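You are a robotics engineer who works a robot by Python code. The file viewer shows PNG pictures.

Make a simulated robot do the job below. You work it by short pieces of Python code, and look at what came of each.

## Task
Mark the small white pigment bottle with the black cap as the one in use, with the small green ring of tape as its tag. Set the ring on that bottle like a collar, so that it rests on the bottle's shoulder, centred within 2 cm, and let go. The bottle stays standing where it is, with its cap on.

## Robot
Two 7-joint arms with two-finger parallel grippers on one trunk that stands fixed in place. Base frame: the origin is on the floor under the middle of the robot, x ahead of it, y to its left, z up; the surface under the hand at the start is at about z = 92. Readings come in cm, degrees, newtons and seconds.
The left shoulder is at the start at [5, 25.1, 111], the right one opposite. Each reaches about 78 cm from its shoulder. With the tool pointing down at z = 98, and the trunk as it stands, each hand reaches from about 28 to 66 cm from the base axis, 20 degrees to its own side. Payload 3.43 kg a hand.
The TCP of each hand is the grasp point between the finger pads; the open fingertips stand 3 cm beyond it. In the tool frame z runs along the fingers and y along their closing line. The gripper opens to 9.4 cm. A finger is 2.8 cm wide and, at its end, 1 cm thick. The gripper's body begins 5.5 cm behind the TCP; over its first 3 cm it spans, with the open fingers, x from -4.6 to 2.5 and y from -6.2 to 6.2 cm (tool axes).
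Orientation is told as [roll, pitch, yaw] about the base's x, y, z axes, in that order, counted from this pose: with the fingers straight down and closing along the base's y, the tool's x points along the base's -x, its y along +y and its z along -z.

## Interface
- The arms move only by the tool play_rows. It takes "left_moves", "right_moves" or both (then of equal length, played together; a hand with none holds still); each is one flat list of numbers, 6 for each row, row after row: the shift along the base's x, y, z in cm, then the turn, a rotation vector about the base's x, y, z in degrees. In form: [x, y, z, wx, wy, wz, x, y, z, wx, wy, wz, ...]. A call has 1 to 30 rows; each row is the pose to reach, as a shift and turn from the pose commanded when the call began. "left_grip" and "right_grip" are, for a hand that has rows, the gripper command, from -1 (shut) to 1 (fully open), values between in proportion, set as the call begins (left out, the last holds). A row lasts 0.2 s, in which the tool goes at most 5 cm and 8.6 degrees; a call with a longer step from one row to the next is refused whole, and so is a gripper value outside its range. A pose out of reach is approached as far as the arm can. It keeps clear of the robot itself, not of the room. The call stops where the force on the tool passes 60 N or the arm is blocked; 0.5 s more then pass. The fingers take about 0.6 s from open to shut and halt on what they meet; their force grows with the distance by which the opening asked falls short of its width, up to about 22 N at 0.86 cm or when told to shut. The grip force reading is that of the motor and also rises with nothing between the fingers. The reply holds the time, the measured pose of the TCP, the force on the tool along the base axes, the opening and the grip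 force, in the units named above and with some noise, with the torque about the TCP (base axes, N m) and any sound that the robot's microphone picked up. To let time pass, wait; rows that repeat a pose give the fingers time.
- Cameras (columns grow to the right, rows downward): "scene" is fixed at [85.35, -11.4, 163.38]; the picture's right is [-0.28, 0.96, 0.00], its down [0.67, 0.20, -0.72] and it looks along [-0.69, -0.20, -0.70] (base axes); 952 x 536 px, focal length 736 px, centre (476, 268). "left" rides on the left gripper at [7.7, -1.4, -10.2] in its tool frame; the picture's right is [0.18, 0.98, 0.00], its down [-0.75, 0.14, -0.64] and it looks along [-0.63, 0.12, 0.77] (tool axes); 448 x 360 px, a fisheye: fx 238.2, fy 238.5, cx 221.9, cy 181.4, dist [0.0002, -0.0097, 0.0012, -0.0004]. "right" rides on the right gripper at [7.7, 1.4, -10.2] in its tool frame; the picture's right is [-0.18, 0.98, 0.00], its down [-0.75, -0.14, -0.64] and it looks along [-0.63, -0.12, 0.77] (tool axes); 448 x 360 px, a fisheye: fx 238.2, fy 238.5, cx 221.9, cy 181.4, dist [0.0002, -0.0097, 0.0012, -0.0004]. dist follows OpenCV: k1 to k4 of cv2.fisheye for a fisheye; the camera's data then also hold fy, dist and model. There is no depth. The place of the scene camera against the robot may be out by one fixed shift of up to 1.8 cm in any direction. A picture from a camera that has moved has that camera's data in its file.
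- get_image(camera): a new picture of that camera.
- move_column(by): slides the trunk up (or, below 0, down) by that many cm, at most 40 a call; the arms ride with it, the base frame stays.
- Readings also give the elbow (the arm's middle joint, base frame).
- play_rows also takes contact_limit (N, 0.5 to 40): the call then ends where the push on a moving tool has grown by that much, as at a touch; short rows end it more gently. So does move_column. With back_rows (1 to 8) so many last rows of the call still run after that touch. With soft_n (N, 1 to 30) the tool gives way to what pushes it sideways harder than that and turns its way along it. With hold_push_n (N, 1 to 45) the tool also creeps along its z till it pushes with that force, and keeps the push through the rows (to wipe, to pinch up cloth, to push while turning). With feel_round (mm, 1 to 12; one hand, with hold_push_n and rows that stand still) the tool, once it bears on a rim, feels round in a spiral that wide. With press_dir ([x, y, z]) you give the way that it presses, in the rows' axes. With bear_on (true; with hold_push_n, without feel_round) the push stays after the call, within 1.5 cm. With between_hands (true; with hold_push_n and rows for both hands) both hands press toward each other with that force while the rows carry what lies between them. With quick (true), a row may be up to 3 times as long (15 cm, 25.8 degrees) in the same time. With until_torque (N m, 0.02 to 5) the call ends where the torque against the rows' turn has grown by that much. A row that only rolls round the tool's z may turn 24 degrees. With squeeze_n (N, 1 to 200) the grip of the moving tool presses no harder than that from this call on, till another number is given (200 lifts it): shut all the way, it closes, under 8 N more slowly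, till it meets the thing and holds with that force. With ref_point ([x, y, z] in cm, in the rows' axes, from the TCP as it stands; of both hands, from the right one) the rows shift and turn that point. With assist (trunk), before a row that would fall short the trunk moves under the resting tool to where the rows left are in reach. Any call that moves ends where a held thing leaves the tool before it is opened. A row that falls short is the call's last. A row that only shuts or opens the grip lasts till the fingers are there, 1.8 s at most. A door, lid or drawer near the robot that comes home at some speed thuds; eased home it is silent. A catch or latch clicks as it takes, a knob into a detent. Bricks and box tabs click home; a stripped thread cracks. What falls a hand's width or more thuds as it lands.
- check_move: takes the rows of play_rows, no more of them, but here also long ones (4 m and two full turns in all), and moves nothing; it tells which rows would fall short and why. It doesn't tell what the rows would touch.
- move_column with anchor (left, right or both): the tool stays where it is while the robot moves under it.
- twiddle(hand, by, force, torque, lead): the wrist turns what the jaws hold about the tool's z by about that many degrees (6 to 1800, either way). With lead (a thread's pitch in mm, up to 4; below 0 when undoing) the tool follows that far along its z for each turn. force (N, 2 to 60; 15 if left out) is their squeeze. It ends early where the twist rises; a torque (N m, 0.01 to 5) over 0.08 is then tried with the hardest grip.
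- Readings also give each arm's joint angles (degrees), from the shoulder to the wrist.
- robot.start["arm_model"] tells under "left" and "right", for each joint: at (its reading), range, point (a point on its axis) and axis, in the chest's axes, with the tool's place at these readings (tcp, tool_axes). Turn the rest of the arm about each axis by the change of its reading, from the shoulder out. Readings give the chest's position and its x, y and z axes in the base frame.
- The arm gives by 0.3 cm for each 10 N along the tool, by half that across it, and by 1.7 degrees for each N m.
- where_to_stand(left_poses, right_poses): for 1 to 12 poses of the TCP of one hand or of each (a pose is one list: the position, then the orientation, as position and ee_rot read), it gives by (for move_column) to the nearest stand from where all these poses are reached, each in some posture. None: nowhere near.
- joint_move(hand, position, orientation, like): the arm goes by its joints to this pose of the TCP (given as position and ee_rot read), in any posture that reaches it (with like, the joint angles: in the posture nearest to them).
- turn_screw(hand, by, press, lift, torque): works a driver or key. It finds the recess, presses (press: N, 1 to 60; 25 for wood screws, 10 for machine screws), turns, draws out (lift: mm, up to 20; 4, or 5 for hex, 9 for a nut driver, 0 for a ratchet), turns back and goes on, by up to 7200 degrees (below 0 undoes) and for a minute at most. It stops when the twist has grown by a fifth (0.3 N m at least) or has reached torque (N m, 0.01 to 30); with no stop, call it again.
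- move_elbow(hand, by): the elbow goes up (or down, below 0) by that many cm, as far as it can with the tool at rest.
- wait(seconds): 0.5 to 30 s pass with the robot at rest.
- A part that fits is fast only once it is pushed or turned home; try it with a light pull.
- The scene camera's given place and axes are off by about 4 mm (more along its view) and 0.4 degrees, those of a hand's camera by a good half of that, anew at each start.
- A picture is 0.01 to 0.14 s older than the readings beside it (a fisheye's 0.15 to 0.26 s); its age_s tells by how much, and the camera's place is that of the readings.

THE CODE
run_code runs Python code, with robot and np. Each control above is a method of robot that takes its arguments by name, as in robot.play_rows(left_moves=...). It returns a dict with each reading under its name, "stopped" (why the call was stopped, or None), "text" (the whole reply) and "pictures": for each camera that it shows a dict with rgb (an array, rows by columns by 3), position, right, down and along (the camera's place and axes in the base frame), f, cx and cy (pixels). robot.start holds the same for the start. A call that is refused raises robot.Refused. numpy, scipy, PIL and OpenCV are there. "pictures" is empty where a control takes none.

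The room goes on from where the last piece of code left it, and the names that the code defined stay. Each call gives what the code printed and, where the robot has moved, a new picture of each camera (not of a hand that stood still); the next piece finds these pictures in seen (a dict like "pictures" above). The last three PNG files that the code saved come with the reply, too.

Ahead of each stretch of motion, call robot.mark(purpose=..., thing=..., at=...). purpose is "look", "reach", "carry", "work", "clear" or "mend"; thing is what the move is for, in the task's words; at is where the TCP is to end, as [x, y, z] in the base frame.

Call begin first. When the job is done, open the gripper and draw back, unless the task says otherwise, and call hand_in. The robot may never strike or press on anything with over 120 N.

Request:
begin()

```text
The code runs in /workdir/runs/start0.
time_s: 0.0
left_position: [27.65, -3.91, 126.14]
left_ee_rot: [0.0, -0.2, 0.0]
left_contact_force: [-0.5, -0.4, 0.3]
left_wrist_torque: [0.0, 0.01, 0.01]
left_width: 9.44
left_grasp_force: 0.0
left_joint angles: [133.1, -3.1, -70.6, 70.2, -50.8, 115.2, -89.9]
left_elbow: [26.1, 21.39, 131.82]
right_position: [27.5, -37.58, 120.95]
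right_ee_rot: [0.0, -0.1, 0.2]
right_contact_force: [-0.3, 0.5, -1.0]
right_wrist_torque: [-0.02, 0.02, 0.03]
right_width: 9.4
right_grasp_force: 0.1
right_joint angles: [10.8, 125.2, 24.7, 105.0, -43.8, 109.9, -151.8]
right_elbow: [3.45, -48.69, 128.63]
trunk travel left (down, up): [-32.5, 10.7]
chest position: [-0.11, -0.06, 110.98]
chest axes: [[1.0, 0.0002, 0.0], [-0.0002, 1.0, 0.0], [0.0, 0.0, 1.0]]
at 0 s; pictures: scene, right, left
```

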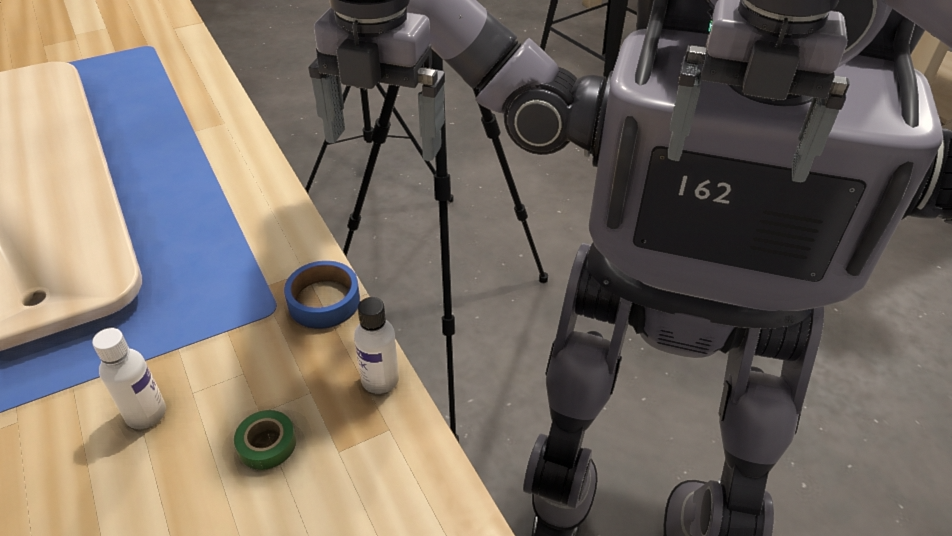

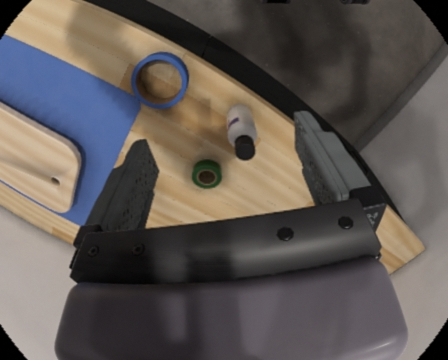

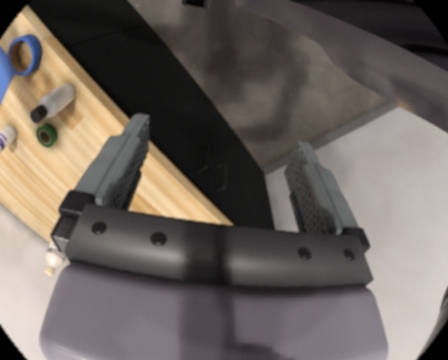

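```python
import cv2
from PIL import Image
S=robot.start
print(S.keys())
P=S['pictures']
for k,v in P.items():
    print(k,{a:b for a,b in v.items() if a!='rgb'})
def crop(p,box,s,name):
    im=Image.fromarray(p['rgb']).crop(box)
    im=im.resize((im.width*s,im.height*s),Image.BICUBIC); im.save(name)
crop(P['scene'],(220,250,420,490),5,'a.png')
crop(P['right'],(120,40,280,200),6,'b.png')
crop(P['left'],(0,20,120,170),6,'c.png')
print(S['arm_model'])
```

```text
dict_keys(['stopped', 'text', 'time_s', 'left_position', 'left_ee_rot', 'left_contact_force', 'left_wrist_torque', 'left_width', 'left_grasp_force', 'left_joint angles', 'left_elbow', 'right_position', 'right_ee_rot', 'right_contact_force', 'right_wrist_torque', 'right_width', 'right_grasp_force', 'right_joint angles', 'right_elbow', 'trunk travel left (down, up)', 'chest position', 'chest axes', 'pictures', 'arm_model'])
scene {'position': array([ 85.35, -11.4 , 163.38]), 'right': array([-0.2801,  0.96  ,  0.    ]), 'down': array([ 0.671 ,  0.1958, -0.7151]), 'along': array([-0.6865, -0.2003, -0.699 ]), 'f': 736.3, 'cx': 476.0, 'cy': 268.0, 'age_s': 0.08}
right {'position': array([ 19.72, -36.25, 131.15]), 'right': array([0.1825, 0.9832, 0.0014]), 'down': array([ 0.7522, -0.1405,  0.6439]), 'along': array([ 0.6332, -0.1165, -0.7652]), 'f': 238.2, 'cx': 221.9, 'cy': 181.4, 'fy': 238.5, 'dist': array([ 0.0002, -0.0097,  0.0012, -0.0004]), 'model': 'fisheye', 'age_s': 0.216}
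left {'position': array([ 20.05,  -5.38, 136.51]), 'right': array([-0.1844,  0.9829, -0.0021]), 'down': array([0.753 , 0.1427, 0.6423]), 'along': array([ 0.6317,  0.1169, -0.7664]), 'f': 238.2, 'cx': 221.9, 'cy': 181.4, 'fy': 238.5, 'dist': array([ 0.0002, -0.0097,  0.0012, -0.0004]), 'model': 'fisheye', 'age_s': 0.225}
{'left': {'at': [133.15, -3.12, -70.6, 70.23, -50.85, 115.16, -89.88], 'range': [[-66.0, 170.0], [-23.0, 147.0], [-147.0, 147.0], [2.0, 144.0], [-164.0, 164.0], [-115.0, 115.0], [-172.0, 172.0]], 'point': [[5.0, 18.67, 0.0], [5.0, 25.11, 0.0], [11.5, 24.63, 6.1], [26.15, 21.61, 20.74], [27.68, 13.81, 25.81], [27.63, -3.91, 34.15], [27.64, -3.91, 28.65]], 'axis': [[0.0, -1.0, 0.0], [-0.6839, 0.0, 0.7296], [-0.7285, 0.0544, -0.6829], [0.6319, -0.3317, -0.7005], [0.0025, 0.9047, -0.4261], [1.0, -0.002, 0.0017], [-0.0017, 0.001, 1.0]], 'slides': [False, False, False, False, False, False, False], 'tcp': [27.66, -3.93, 15.15], 'tool_axes': [[-1.0, 0.0, -0.0017], [0.0, 1.0, -0.001], [0.0017, -0.001, -1.0]]}, 'right': {'at': [10.79, 125.23, 24.75, 105.01, -43.81, 109.91, -151.81], 'range': [[-66.0, 170.0], [-23.0, 147.0], [-147.0, 147.0], [2.0, 144.0], [-164.0, 164.0], [-115.0, 115.0], [-172.0, 172.0]], 'point': [[5.0, -18.67, 0.0], [5.0, -25.11, 0.0], [4.04, -32.41, 5.06], [3.44, -48.94, 17.87], [11.29, -46.29, 22.38], [27.51, -37.58, 29.08], [27.51, -37.58, 23.58]], 'axis': [[0.0, -1.0, 0.0], [-0.9823, 0.0, -0.1872], [-0.108, -0.8169, 0.5666], [-0.55, 0.5239, 0.6504], [0.8278, 0.4448, 0.3418], [-0.4732, 0.8809, -0.0003], [0.0014, 0.0004, -1.0]], 'slides': [False, False, False, False, False, False, False], 'tcp': [27.53, -37.58, 10.08], 'tool_axes': [[-1.0, -0.001, -0.0014], [-0.001, 1.0, 0.0004], [0.0014, 0.0004, -1.0]]}}
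at 0 s; pictures: a.png, b.png, c.png
```

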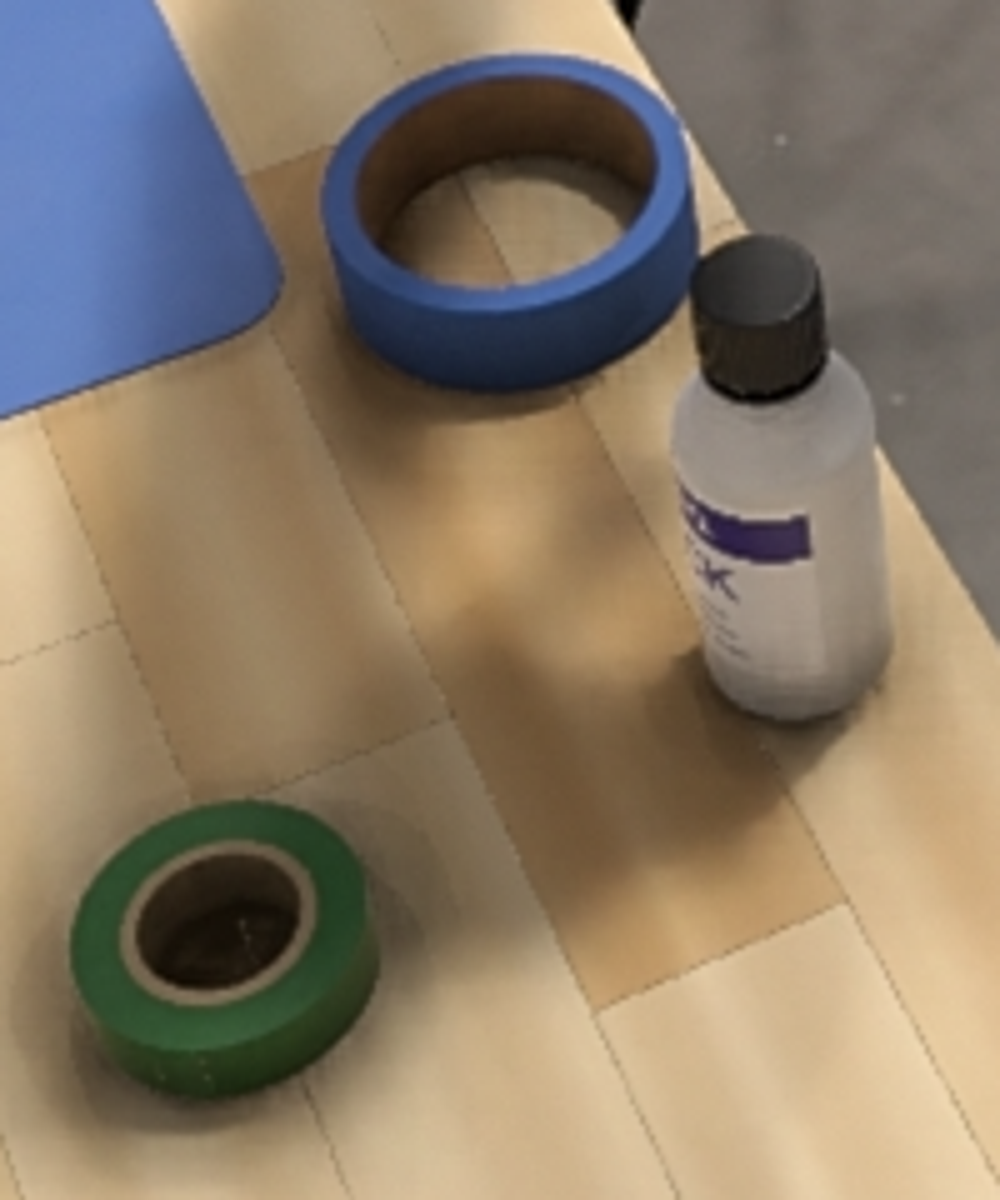

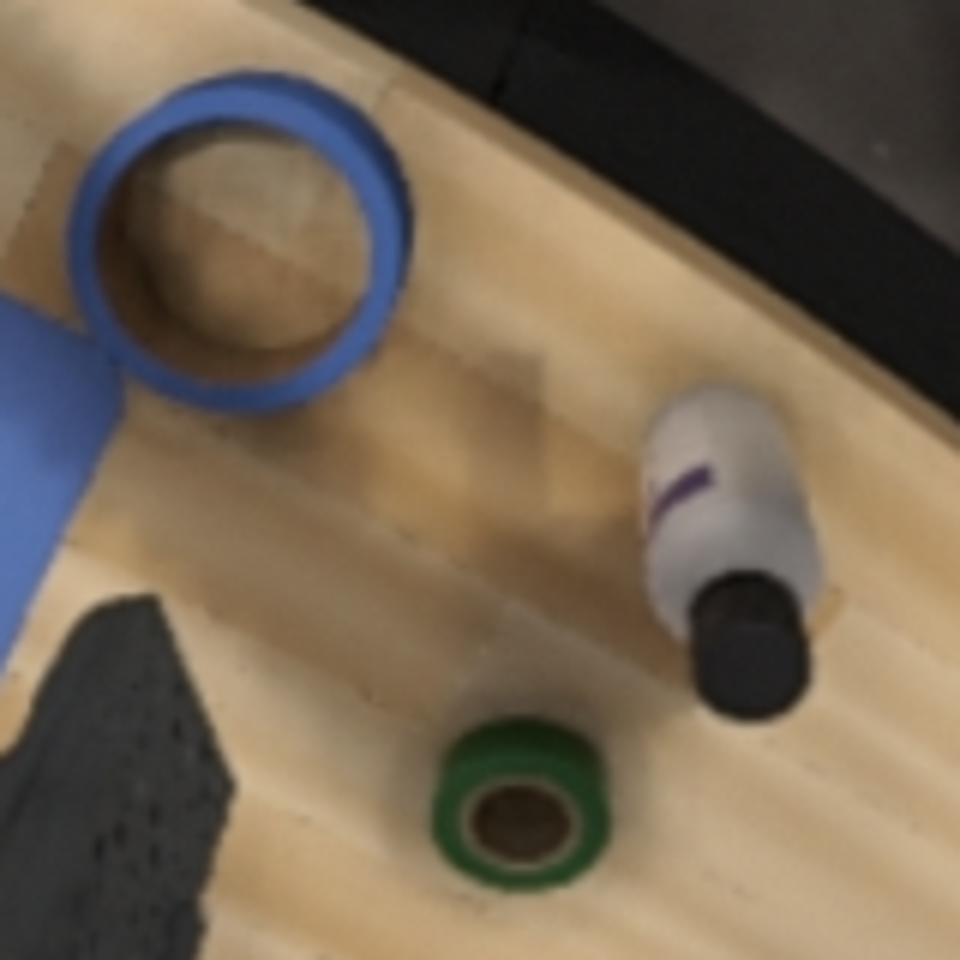

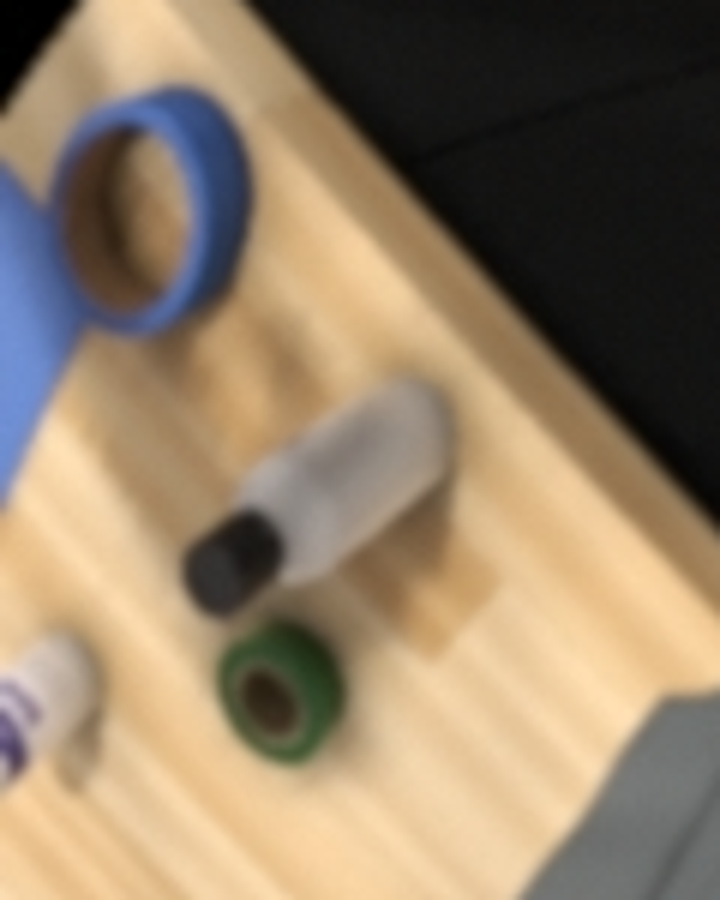

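```python
def ray(p,u,v):
    if p.get('model')=='fisheye':
        K=np.array([[p['f'],0,p['cx']],[0,p['fy'],p['cy']],[0,0,1.]])
        x,y=cv2.fisheye.undistortPoints(np.array([[[u,v]]],float),K,np.array(p['dist'],float))[0,0]
    else:
        x=(u-p['cx'])/p['f']; y=(v-p['cy'])/p['f']
    d=np.array(p['along'])+x*np.array(p['right'])+y*np.array(p['down'])
    return np.array(p['position'],float), d/np.linalg.norm(d)
def proj(p,X):
    X=np.atleast_2d(X)-np.array(p['position'])
    c=np.stack([X@np.array(p['right']),X@np.array(p['down']),X@np.array(p['along'])],1)
    if p.get('model')=='fisheye':
        r=np.hypot(c[:,0],c[:,1]); th=np.arctan2(r,c[:,2]); k=p['dist']
        td=th*(1+k[0]*th**2+k[1]*th**4+k[2]*th**6+k[3]*th**8)
        return np.stack([p['cx']+p['f']*td*c[:,0]/r,p['cy']+p['fy']*td*c[:,1]/r],1)
    return np.stack([p['cx']+p['f']*c[:,0]/c[:,2],p['cy']+p['f']*c[:,1]/c[:,2]],1)
def tri(rs):
    A=np.zeros((3,3));b=np.zeros(3)
    for o,d in rs:
        M=np.eye(3)-np.outer(d,d);A+=M;b+=M@o
    X=np.linalg.solve(A,b)
    return X,[round(float(np.linalg.norm((np.eye(3)-np.outer(d,d))@(X-o))),2) for o,d in rs]
def onz(p,u,v,z):
    o,d=ray(p,u,v);return o+d*(z-o[2])/d[2]
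def A(x,y):return (220+x/5-.5,250+y/5-.5)
def B(x,y):return (120+x/6-.5,40+y/6-.5)
def C(x,y):return (0+x/6-.5,20+y/6-.5)
pts={'ring':(A(219,921),B(521,821),C(268,699)),'cap':(A(756,280),B(750,670),C(213,577)),'blue':(A(507,180),B(233,254),C(127,219))}
for k,(a,b,c) in pts.items():
    rs=[ray(P['scene'],*a),ray(P['right'],*b),ray(P['left'],*c)]
    print(k,tri(rs),tri(rs[1:]),tri(rs[:2]))
for z in (93,94,95):
    print(z,[onz(P['scene'],*A(*q),z).round(2) for q in [(70,935),(368,905),(137,935),(300,905),(219,921)]])
for z in (101,102,103):
    print(z,[onz(P['scene'],*A(*q),z).round(2) for q in [(692,285),(820,275)]])
```

```text
ring (array([ 48.95739265, -45.25826986,  93.92606331]), [1.04, 0.53, 0.57]) (array([ 49.13748763, -44.88077112,  93.48237046]), [0.12, 0.12]) (array([ 48.78133924, -45.44225635,  94.20821213]), [0.76, 0.76])
cap (array([ 37.19046996, -36.55888294, 104.90323286]), [0.84, 0.3, 0.71]) (array([ 37.63257633, -36.40928398, 104.0945836 ]), [0.17, 0.17]) (array([ 36.87416398, -36.82815912, 105.22274166]), [0.47, 0.47])
blue (array([ 27.89020075, -48.06061887,  95.32441601]), [1.03, 0.35, 0.75]) (array([ 28.12379376, -48.05541068,  94.30695749]), [0.14, 0.14]) (array([ 27.79070891, -48.17740319,  95.92385192]), [0.64, 0.64])
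93 [array([ 49.4 , -49.88,  93.  ]), array([ 46.84, -43.89,  93.  ]), array([ 48.98, -48.46,  93.  ]), array([ 47.26, -45.35,  93.  ]), array([ 48.15, -46.88,  93.  ])]
94 [array([ 49.91, -49.33,  94.  ]), array([ 47.39, -43.43,  94.  ]), array([ 49.5 , -47.93,  94.  ]), array([ 47.81, -44.87,  94.  ]), array([ 48.67, -46.38,  94.  ])]
95 [array([ 50.42, -48.79,  95.  ]), array([ 47.93, -42.97,  95.  ]), array([ 50.01, -47.4 ,  95.  ]), array([ 48.35, -44.38,  95.  ]), array([ 49.2 , -45.88,  95.  ])]
101 [array([ 33.97, -40.54, 101.  ]), array([ 32.86, -37.83, 101.  ])]
102 [array([ 34.8 , -40.08, 102.  ]), array([ 33.7 , -37.41, 102.  ])]
103 [array([ 35.62, -39.61, 103.  ]), array([ 34.54, -36.98, 103.  ])]
at 0 s; pictures: none, as the robot has not moved
```

```python
crop(P['scene'],(70,310,200,450),6,'a.png')
crop(P['scene'],(290,0,470,180),5,'b.png')
crop(P['scene'],(650,20,870,200),5,'c.png')
from scipy.optimize import least_squares
def sc(sh):
    q=dict(P['scene']);q['position']=P['scene']['position']+sh;return q
def res(x):
    r=[]
    for i,(k,(a,b,c)) in enumerate(pts.items()):
        X=x[3+3*i:6+3*i]
        r+=list((proj(sc(x[:3]),X)[0]-a)*80/736)+list((proj(P['right'],X)[0]-b)*45/238)+list((proj(P['left'],X)[0]-c)*60/238)
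    return np.r_[r,x[:3]*0.1]
f=least_squares(res,np.r_[0,0,0,49,-45,94,37,-36,104,28,-48,94]);print(f.x.round(2).reshape(-1,3),f.fun.round(2))
sh=f.x[:3]
print('white cap',onz(sc(sh),108,338,104.2),'base',onz(sc(sh),144,412,92), 'black base',onz(sc(sh),379,378,92))
```

```text
[[ 1.0000e-01  7.1000e-01 -1.7800e+00]
 [ 4.9320e+01 -4.5050e+01  9.3280e+01]
 [ 3.7610e+01 -3.6370e+01  1.0413e+02]
 [ 2.8090e+01 -4.8010e+01  9.4410e+01]] [ 0.08  0.01 -0.1   0.14  0.05 -0.07 -0.08 -0.01  0.06  0.23  0.05 -0.25
  0.    0.02  0.04  0.15 -0.03 -0.16  0.01  0.07 -0.18]
white cap [ 49.32229439 -60.19444995 104.2       ] base [ 49.85549376 -60.04702719  92.        ] black base [ 38.00023375 -36.38821512  92.        ]
at 0 s; pictures: a.png, b.png, c.png
```

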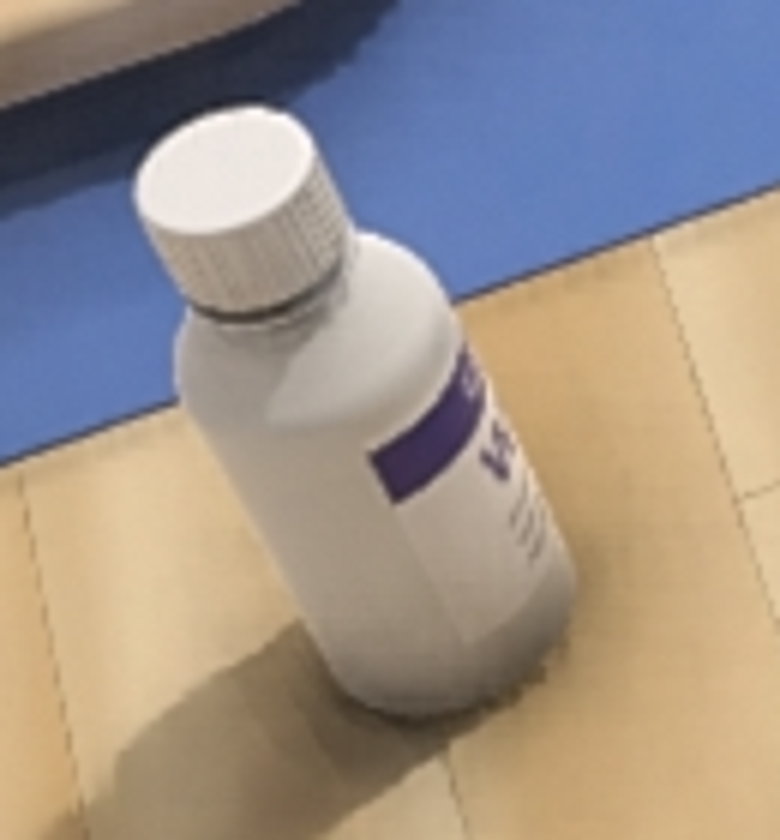

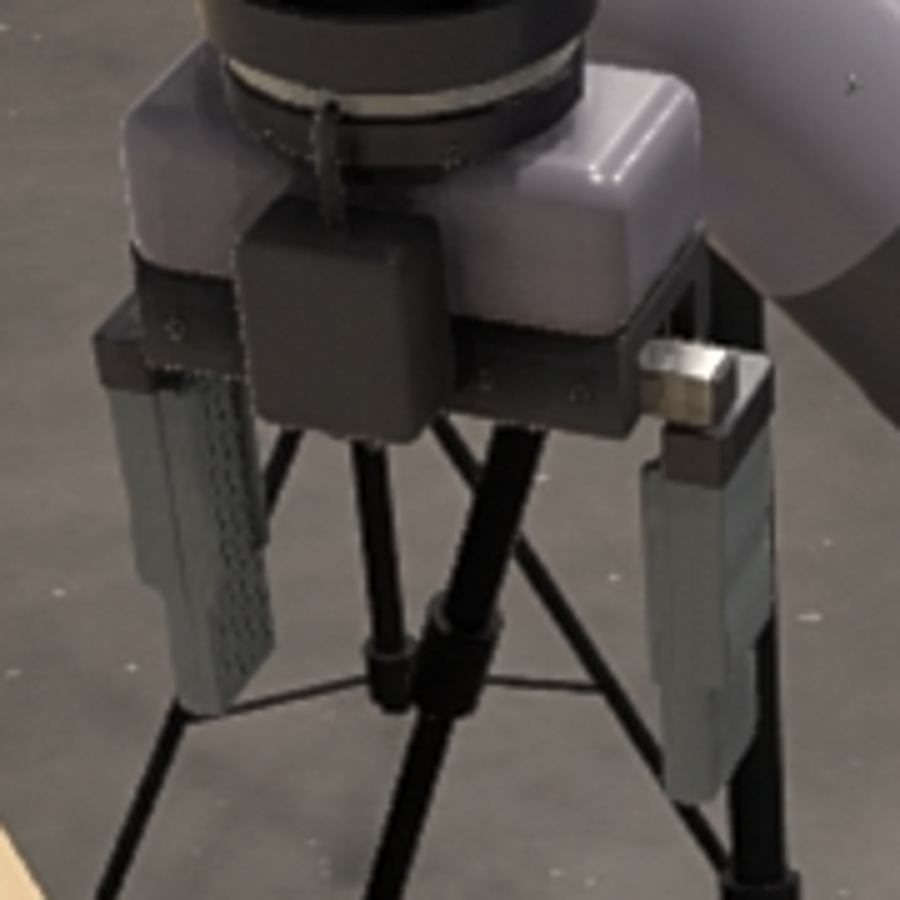

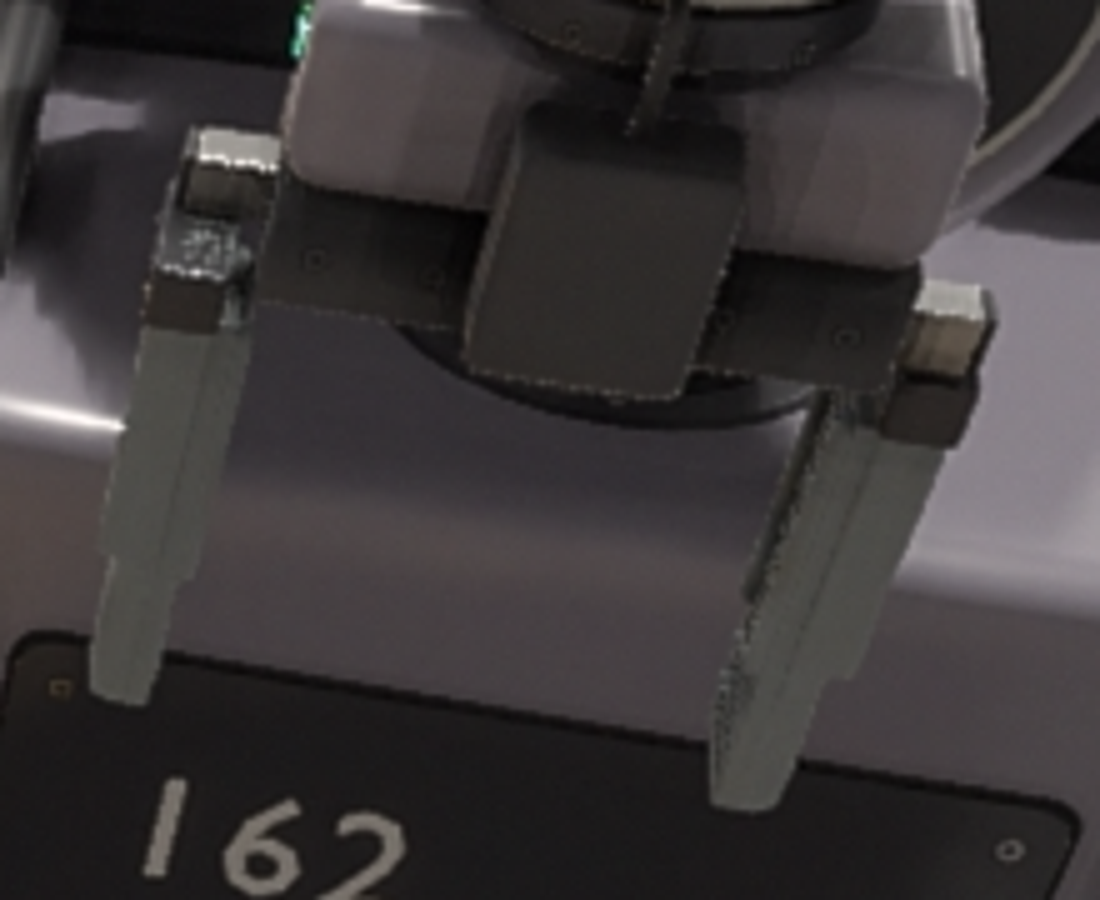

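```python
cmd=np.array(S['right_position'],float)
def bez(ctrl,n):
    from math import comb
    ctrl=np.array(ctrl,float);m=len(ctrl)-1
    tt=np.linspace(0,1,400)
    cur=np.array([sum(comb(m,i)*t**i*(1-t)**(m-i)*ctrl[i] for i in range(m+1)) for t in tt])
    s=np.r_[0,np.cumsum(np.linalg.norm(np.diff(cur,axis=0),axis=1))]
    u=np.arange(1,n+1)/n; e=(1-np.cos(np.pi*u))/2
    return np.stack([np.interp(e*s[-1],s,cur[:,j]) for j in range(3)],1),e
def go(ctrl,n,rot=(0,0,0),**kw):
    global cmd
    path,e=bez([cmd]+list(ctrl),n)
    rows=np.c_[path-cmd,np.outer(e,rot)]
    r=robot.play_rows(right_moves=[float(v) for v in rows.ravel()],**kw)
    cmd=path[-1] if not r['stopped'] else np.array(r['right_position'])
    print(r['text']);return r
tgt=np.array([49.3,-45.0,103.])
path,e=bez([cmd,[47,-44.5,118],tgt],11)
print(robot.check_move(right_moves=[float(v) for v in np.c_[np.r_[path,[[49.3,-45,95]]]-cmd,np.zeros((12,3))].ravel()])['text'])
robot.mark(purpose='reach',thing='small green ring of tape',at=tgt.tolist())
r=go([[47,-44.5,118],tgt],11)
```

```text
every row is in reach
time_s: 2.7
left_position: [27.65, -3.89, 126.14]
left_ee_rot: [0.0, -0.2, 0.0]
left_contact_force: [0.1, 0.7, -0.3]
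left_wrist_torque: [0.04, -0.01, -0.02]
left_width: 9.44
left_grasp_force: 0.0
left_joint angles: [133.1, -3.1, -70.6, 70.4, -50.9, 115.1, -89.8]
left_elbow: [26.31, 21.69, 131.82]
right_position: [49.29, -44.99, 103.07]
right_ee_rot: [0.0, -0.1, 0.2]
right_contact_force: [0.0, 0.7, 1.0]
right_wrist_torque: [0.0, 0.01, 0.0]
right_width: 9.4
right_grasp_force: 0.1
right_joint angles: [-46.1, 130.2, 37.3, 71.6, -59.5, 84.3, -172.5]
right_elbow: [20.47, -46.81, 123.84]
right joints allow a turn about the tool's z of: [350.0, 0.0]
trunk travel left (down, up): [-32.5, 10.7]
chest position: [-0.12, -0.05, 111.03]
chest axes: [[1.0, 0.0, 0.0001], [0.0, 1.0, -0.0001], [-0.0001, 0.0001, 1.0]]
at 3 s; pictures: scene, right
```

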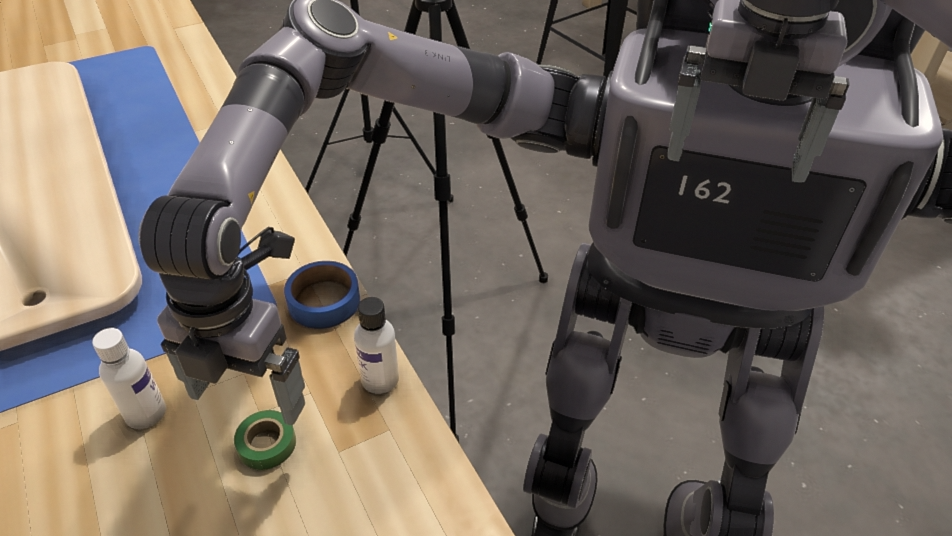

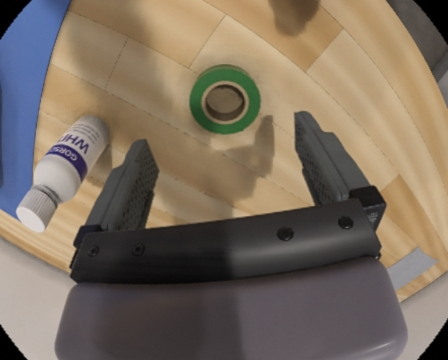

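```python
P1=dict(seen); R1=r
print({a:b for a,b in P1['right'].items() if a!='rgb'})
crop(P1['right'],(175,50,275,150),10,'a.png')
crop(P1['scene'],(220,395,310,485),10,'b.png')
crop(P['right'],(185,125,275,195),12,'c.png')
```

```text
{'position': array([ 41.67, -43.71, 113.26]), 'right': array([0.182 , 0.9833, 0.0029]), 'down': array([ 0.7518, -0.141 ,  0.644 ]), 'along': array([ 0.6337, -0.1151, -0.765 ]), 'f': 238.2, 'cx': 221.9, 'cy': 181.4, 'fy': 238.5, 'dist': array([ 0.0002, -0.0097,  0.0012, -0.0004]), 'model': 'fisheye', 'age_s': 0.228}
at 3 s; pictures: a.png, b.png, c.png
```

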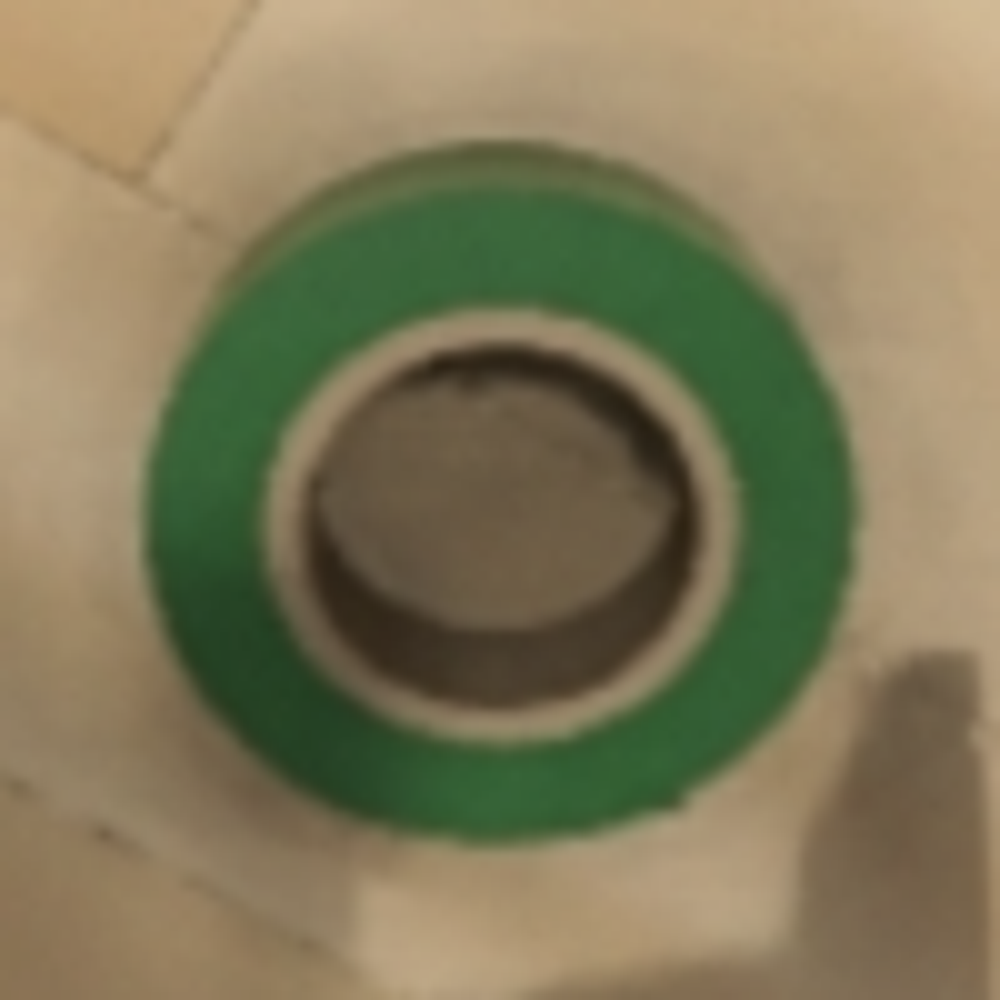

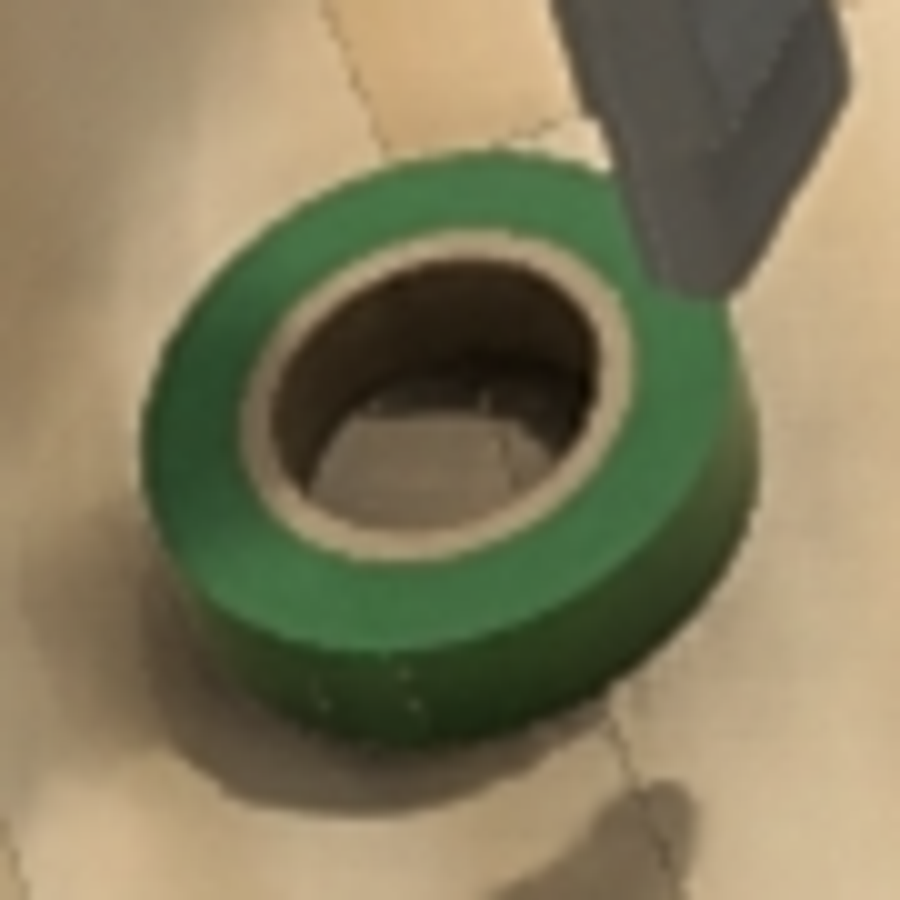

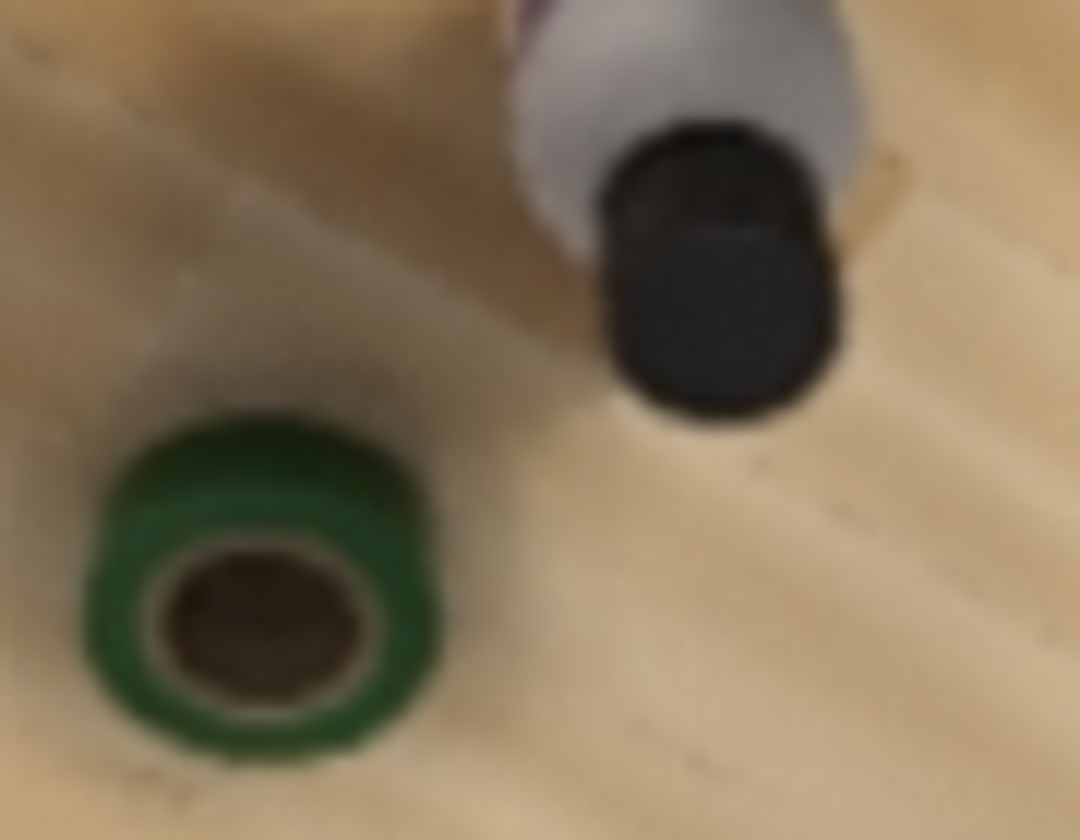

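```python
from scipy.ndimage import map_coordinates, gaussian_filter
def circ(c,R,ang): return np.array(c)+R*np.stack([np.cos(ang),np.sin(ang),0*ang],1)
def edges(p,c,R,ang,feat,sign,w=2.0):
    im=gaussian_filter(feat(p['rgb'].astype(float)),0.5)
    q=proj(p,circ(c,R,ang)); q2=proj(p,circ(c,R,ang+0.01)); q0=proj(p,np.array(c))[0]
    t=q2-q;t/=np.linalg.norm(t,axis=1)[:,None];n=np.c_[t[:,1],-t[:,0]];n*=np.sign(((q-q0)*n).sum(1))[:,None]
    s=np.arange(-w,w+.01,.05);out=[]
    for a,b in zip(q,n):
        xy=a+np.outer(s,b);v=map_coordinates(im,[xy[:,1],xy[:,0]],order=3);g=np.gradient(v)*sign
        out.append(xy[np.argmax(g)])
    return np.array(out)
def planefit(p,uv,z):
    X=np.array([onz(p,*u,z)[:2] for u in uv])
    f=least_squares(lambda x:np.linalg.norm(X-x[:2],axis=1)-x[2],np.r_[X.mean(0),2],loss='soft_l1',f_scale=0.03)
    return f.x,np.std(f.fun)
lum=lambda a:a.mean(2)
red=lambda a:a[...,0]
ang=np.linspace(0,2*np.pi,48,endpoint=False)
def track(p,c0,R,feat,sign,ang=ang,w=2.0,it=3):
    c=np.array(c0,float)
    for i in range(it):
        uv=edges(p,c,R,ang,feat,sign,w);x,sd=planefit(p,uv,c[2]);c[:2]=x[:2];R=x[2]
    return c,R,sd,uv
z=93.5
obs={}
for nm,p,uv in [('r1',P1['right'],(175+50.2-.5,50+52.7-.5)),('r0',P['right'],(185+262/12-.5,125+627/12-.5)),('sc',sc(sh),A(219,921)),('l0',P['left'],C(268,699))]:
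    c0=onz(p,*uv,z)
    for lab,R,ft,sg in [('hole',1.65,red,1),('core',1.95,red,-1)]:
        c,R,sd,e=track(p,c0,R,ft,sg,w=1.5);obs[nm,lab]=(p,e);print(nm,lab,c.round(2),round(R,3),round(sd,3))
c,R,sd,e=track(P1['right'],[49.3,-45,z],3,red,1,ang=np.linspace(-2,2,30));print('outer',c,R,sd)
# table features
def D(x,y):return (175+x/10-.5,50+y/10-.5)
print('joint',tri([ray(P1['right'],*D(140,182)),ray(sc(sh),*A(188,800))]))
for zz in (92.5,93,93.5,94):
    print(zz,[planefit(*obs[k,'hole'],zz)[0].round(2) for k in ('r1','r0','sc','l0')])
```

```text
r1 hole [ 49.26 -44.82  93.5 ] 1.743 0.011
r1 core [ 49.27 -44.82  93.5 ] 2.08 0.011
r0 hole [ 49.12 -44.89  93.5 ] 1.621 0.038
r0 core [ 49.12 -44.9   93.5 ] 2.142 0.031
sc hole [ 49.45 -45.02  93.5 ] 1.722 0.014
sc core [ 49.46 -45.02  93.5 ] 2.072 0.013
l0 hole [ 49.52 -44.97  93.5 ] 1.404 0.05
l0 core [ 49.42 -44.84  93.5 ] 2.184 0.051
outer [ 49.27514765 -44.82428564  93.5       ] 3.136951393632643 0.015472087306599856
joint (array([ 45.93108666, -47.67081565,  92.04803271]), [0.28, 0.28])
92.5 [array([ 49.65, -44.88,   1.83]), array([ 49.9 , -45.12,   1.66]), array([ 48.92, -45.53,   1.75]), array([ 50.21, -45.89,   1.44])]
93 [array([ 49.46, -44.85,   1.79]), array([ 49.51, -45.  ,   1.64]), array([ 49.19, -45.28,   1.73]), array([ 49.87, -45.43,   1.42])]
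93.5 [array([ 49.26, -44.82,   1.74]), array([ 49.12, -44.89,   1.62]), array([ 49.45, -45.02,   1.72]), array([ 49.52, -44.97,   1.4 ])]
94 [array([ 49.07, -44.79,   1.7 ]), array([ 48.73, -44.77,   1.6 ]), array([ 49.72, -44.77,   1.71]), array([ 49.18, -44.51,   1.39])]
at 3 s; pictures: none, as the robot has not moved
```

```python
tgt=np.array([49.25,-44.85,95.2])
robot.mark(purpose='reach',thing='small green ring of tape',at=tgt.tolist())
r=go([tgt],7,right_grip=0.7)
```

```text
time_s: 4.4
left_position: [27.65, -3.92, 126.14]
left_ee_rot: [0.0, -0.2, 0.0]
left_contact_force: [-0.2, 0.2, 0.0]
left_wrist_torque: [0.0, 0.03, 0.01]
left_width: 9.44
left_grasp_force: 0.0
left_joint angles: [133.1, -3.1, -70.6, 70.4, -50.9, 115.1, -89.8]
left_elbow: [26.31, 21.69, 131.82]
right_position: [49.31, -44.96, 95.16]
right_ee_rot: [0.0, -0.1, 0.1]
right_contact_force: [-0.5, 0.1, 0.2]
right_wrist_torque: [0.01, -0.01, 0.01]
right_width: 8.0
right_grasp_force: 0.1
right_joint angles: [-52.8, 128.4, 35.0, 76.1, -61.7, 73.6, -170.6]
right_elbow: [21.19, -47.78, 121.78]
right joints allow a turn about the tool's z of: [350.0, 0.0]
trunk travel left (down, up): [-32.5, 10.7]
chest position: [-0.11, -0.06, 111.03]
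chest axes: [[1.0, 0.0, 0.0], [0.0, 1.0, 0.0], [0.0, 0.0, 1.0]]
at 4 s; pictures: scene, right
```

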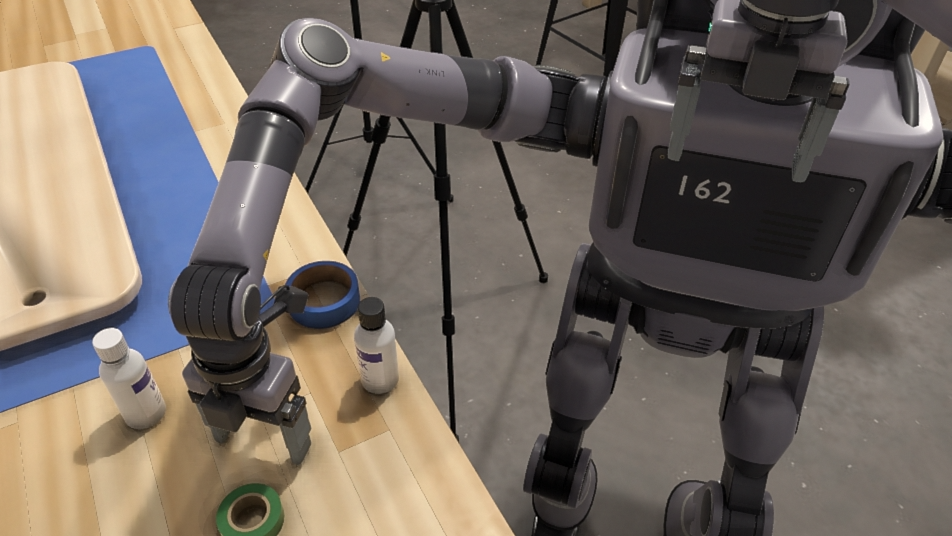

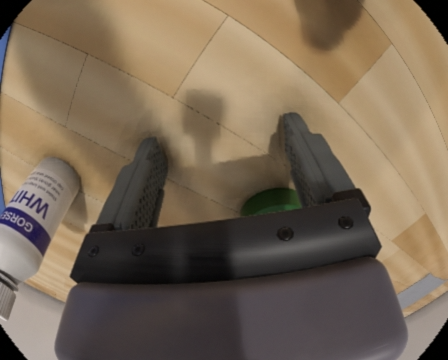

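```python
P2=dict(seen)
g=robot.get_image(camera='scene');print(g['text'])
ps=g['pictures']['scene']
crop(ps,(180,400,330,536),7,'a.png')
crop(P2['right'],(120,90,340,240),5,'b.png')
def shifted(p):
    q=dict(p);q['position']=np.array(p['position'])+sh;return q
for p in (P2['scene'],ps):
    q=shifted(p)
    c,R,sd,e=track(q,onz(q,248,512,93.5),2.07,red,-1,w=2);print(c,R,sd)
print('old in scene: 49.46,-45.02; hand: 49.27,-44.82')
```

```text
taken
[ 57.9224642  -42.16666551  93.5       ] 2.0704807415449165 0.012436189204095184
[ 57.92342048 -42.16678807  93.5       ] 2.0703475005261835 0.012338220752565892
old in scene: 49.46,-45.02; hand: 49.27,-44.82
at 4 s; pictures: a.png, b.png
```

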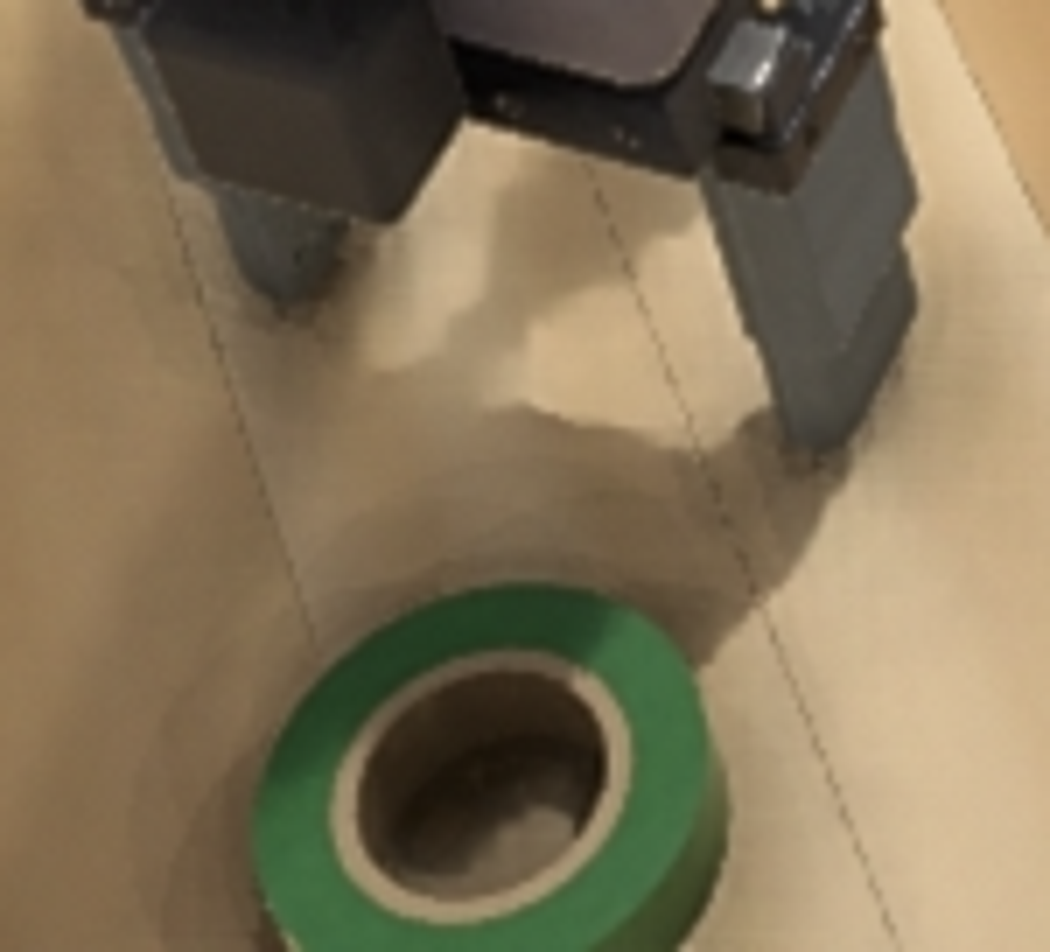

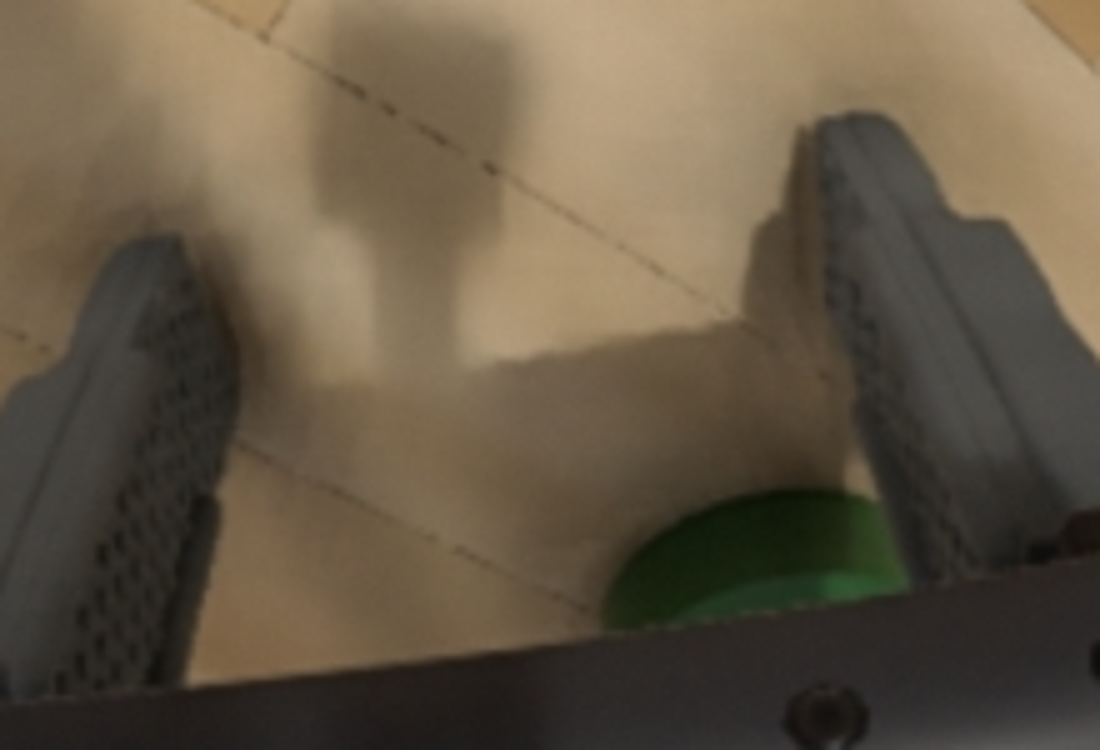

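```python
print('joint',tri([ray(P1['right'],*D(140,182)),ray(P2['right'],120+263/5-.5,90+37/5-.5)]))
tgt=np.array([57.75,-42.0,95.2])
ctrl=[cmd+[0,0,6.0],tgt+[0,0,7.0],tgt+[0,0,4.5],tgt]
path,e=bez([cmd]+ctrl,11);print(path.round(2))
ck=robot.check_move(right_moves=[float(v) for v in np.c_[path-cmd,np.zeros((11,3))].ravel()]);print(ck['text'])
if 'every row is in reach' in ck['text']:
    robot.mark(purpose='mend',thing='small green ring of tape',at=tgt.tolist())
    r=go(ctrl,11)
```

```text
joint (array([ 46.20532024, -47.89485156,  89.6660804 ]), [0.09, 0.09])
[[ 49.26 -44.85  95.52]
 [ 49.4  -44.8   96.44]
 [ 49.94 -44.62  97.78]
 [ 51.14 -44.22  99.17]
 [ 52.94 -43.61 100.17]
 [ 55.03 -42.91 100.46]
 [ 56.85 -42.3   99.6 ]
 [ 57.6  -42.05  97.91]
 [ 57.74 -42.    96.45]
 [ 57.75 -42.    95.52]
 [ 57.75 -42.    95.2 ]]
right hand would fall short: row 7, 8, 9, 10, 11 (row 7: joint 1, 7 at its end (1 is at the shoulder); short by 2.2 cm and 0.0 degrees; another posture of the arm reaches the last pose; with assist the robot looks for a place from which the rows are in reach)
at 4 s; pictures: scene
```

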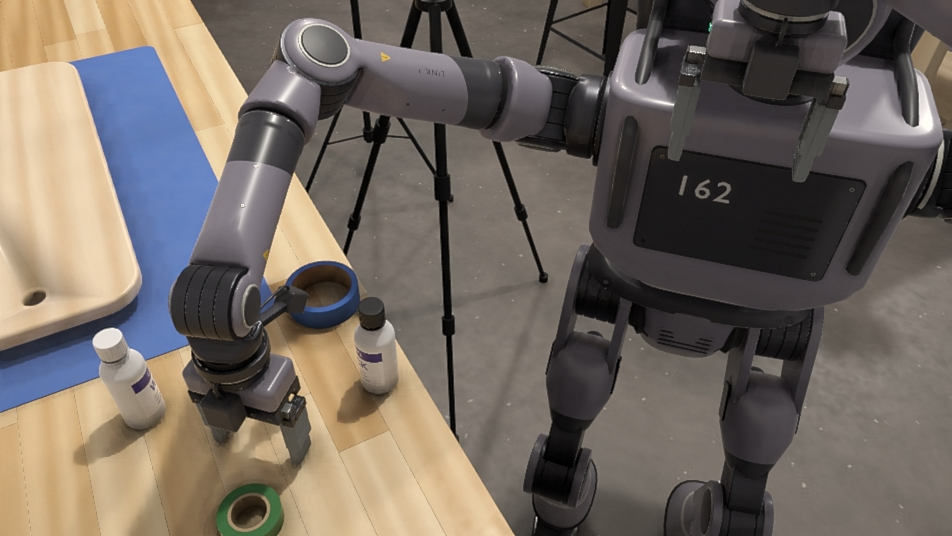

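```python
for yaw in (-10,-20,-30,-40):
    rows=np.c_[path-cmd,np.outer(e,[0,0,yaw])]
    extra=np.array([[57.75,-42,102],[50,-40,110],[37.6,-36.4,111],[37.6,-36.4,103]])-cmd
    rows=np.r_[rows,np.c_[extra,np.tile([0,0,yaw],(4,1))]]
    print(yaw,robot.check_move(right_moves=[float(v) for v in rows.ravel()])['text'])
```

```text
-10 right hand would fall short: row 11 (row 11: joint 1, 2, 7 at its end (1 is at the shoulder); short by 0.4 cm and 0.0 degrees; another posture of the arm reaches the last pose; with assist the robot looks for a place from which the rows are in reach)
-20 right hand would fall short: row 11 (row 11: joint 1, 2 at its end (1 is at the shoulder); short by 0.4 cm and 0.0 degrees; another posture of the arm reaches the last pose; with assist the robot looks for a place from which the rows are in reach)
-30 right hand would fall short: row 11 (row 11: joint 1, 2 at its end (1 is at the shoulder); short by 0.4 cm and 1.0 degrees; another posture of the arm reaches the last pose; with assist the robot looks for a place from which the rows are in reach)
-40 right hand would fall short: row 11 (row 11: joint 1, 2 at its end (1 is at the shoulder); short by 0.4 cm and 1.0 degrees; another posture of the arm reaches the last pose; with assist the robot looks for a place from which the rows are in reach)
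at 4 s; pictures: scene
```

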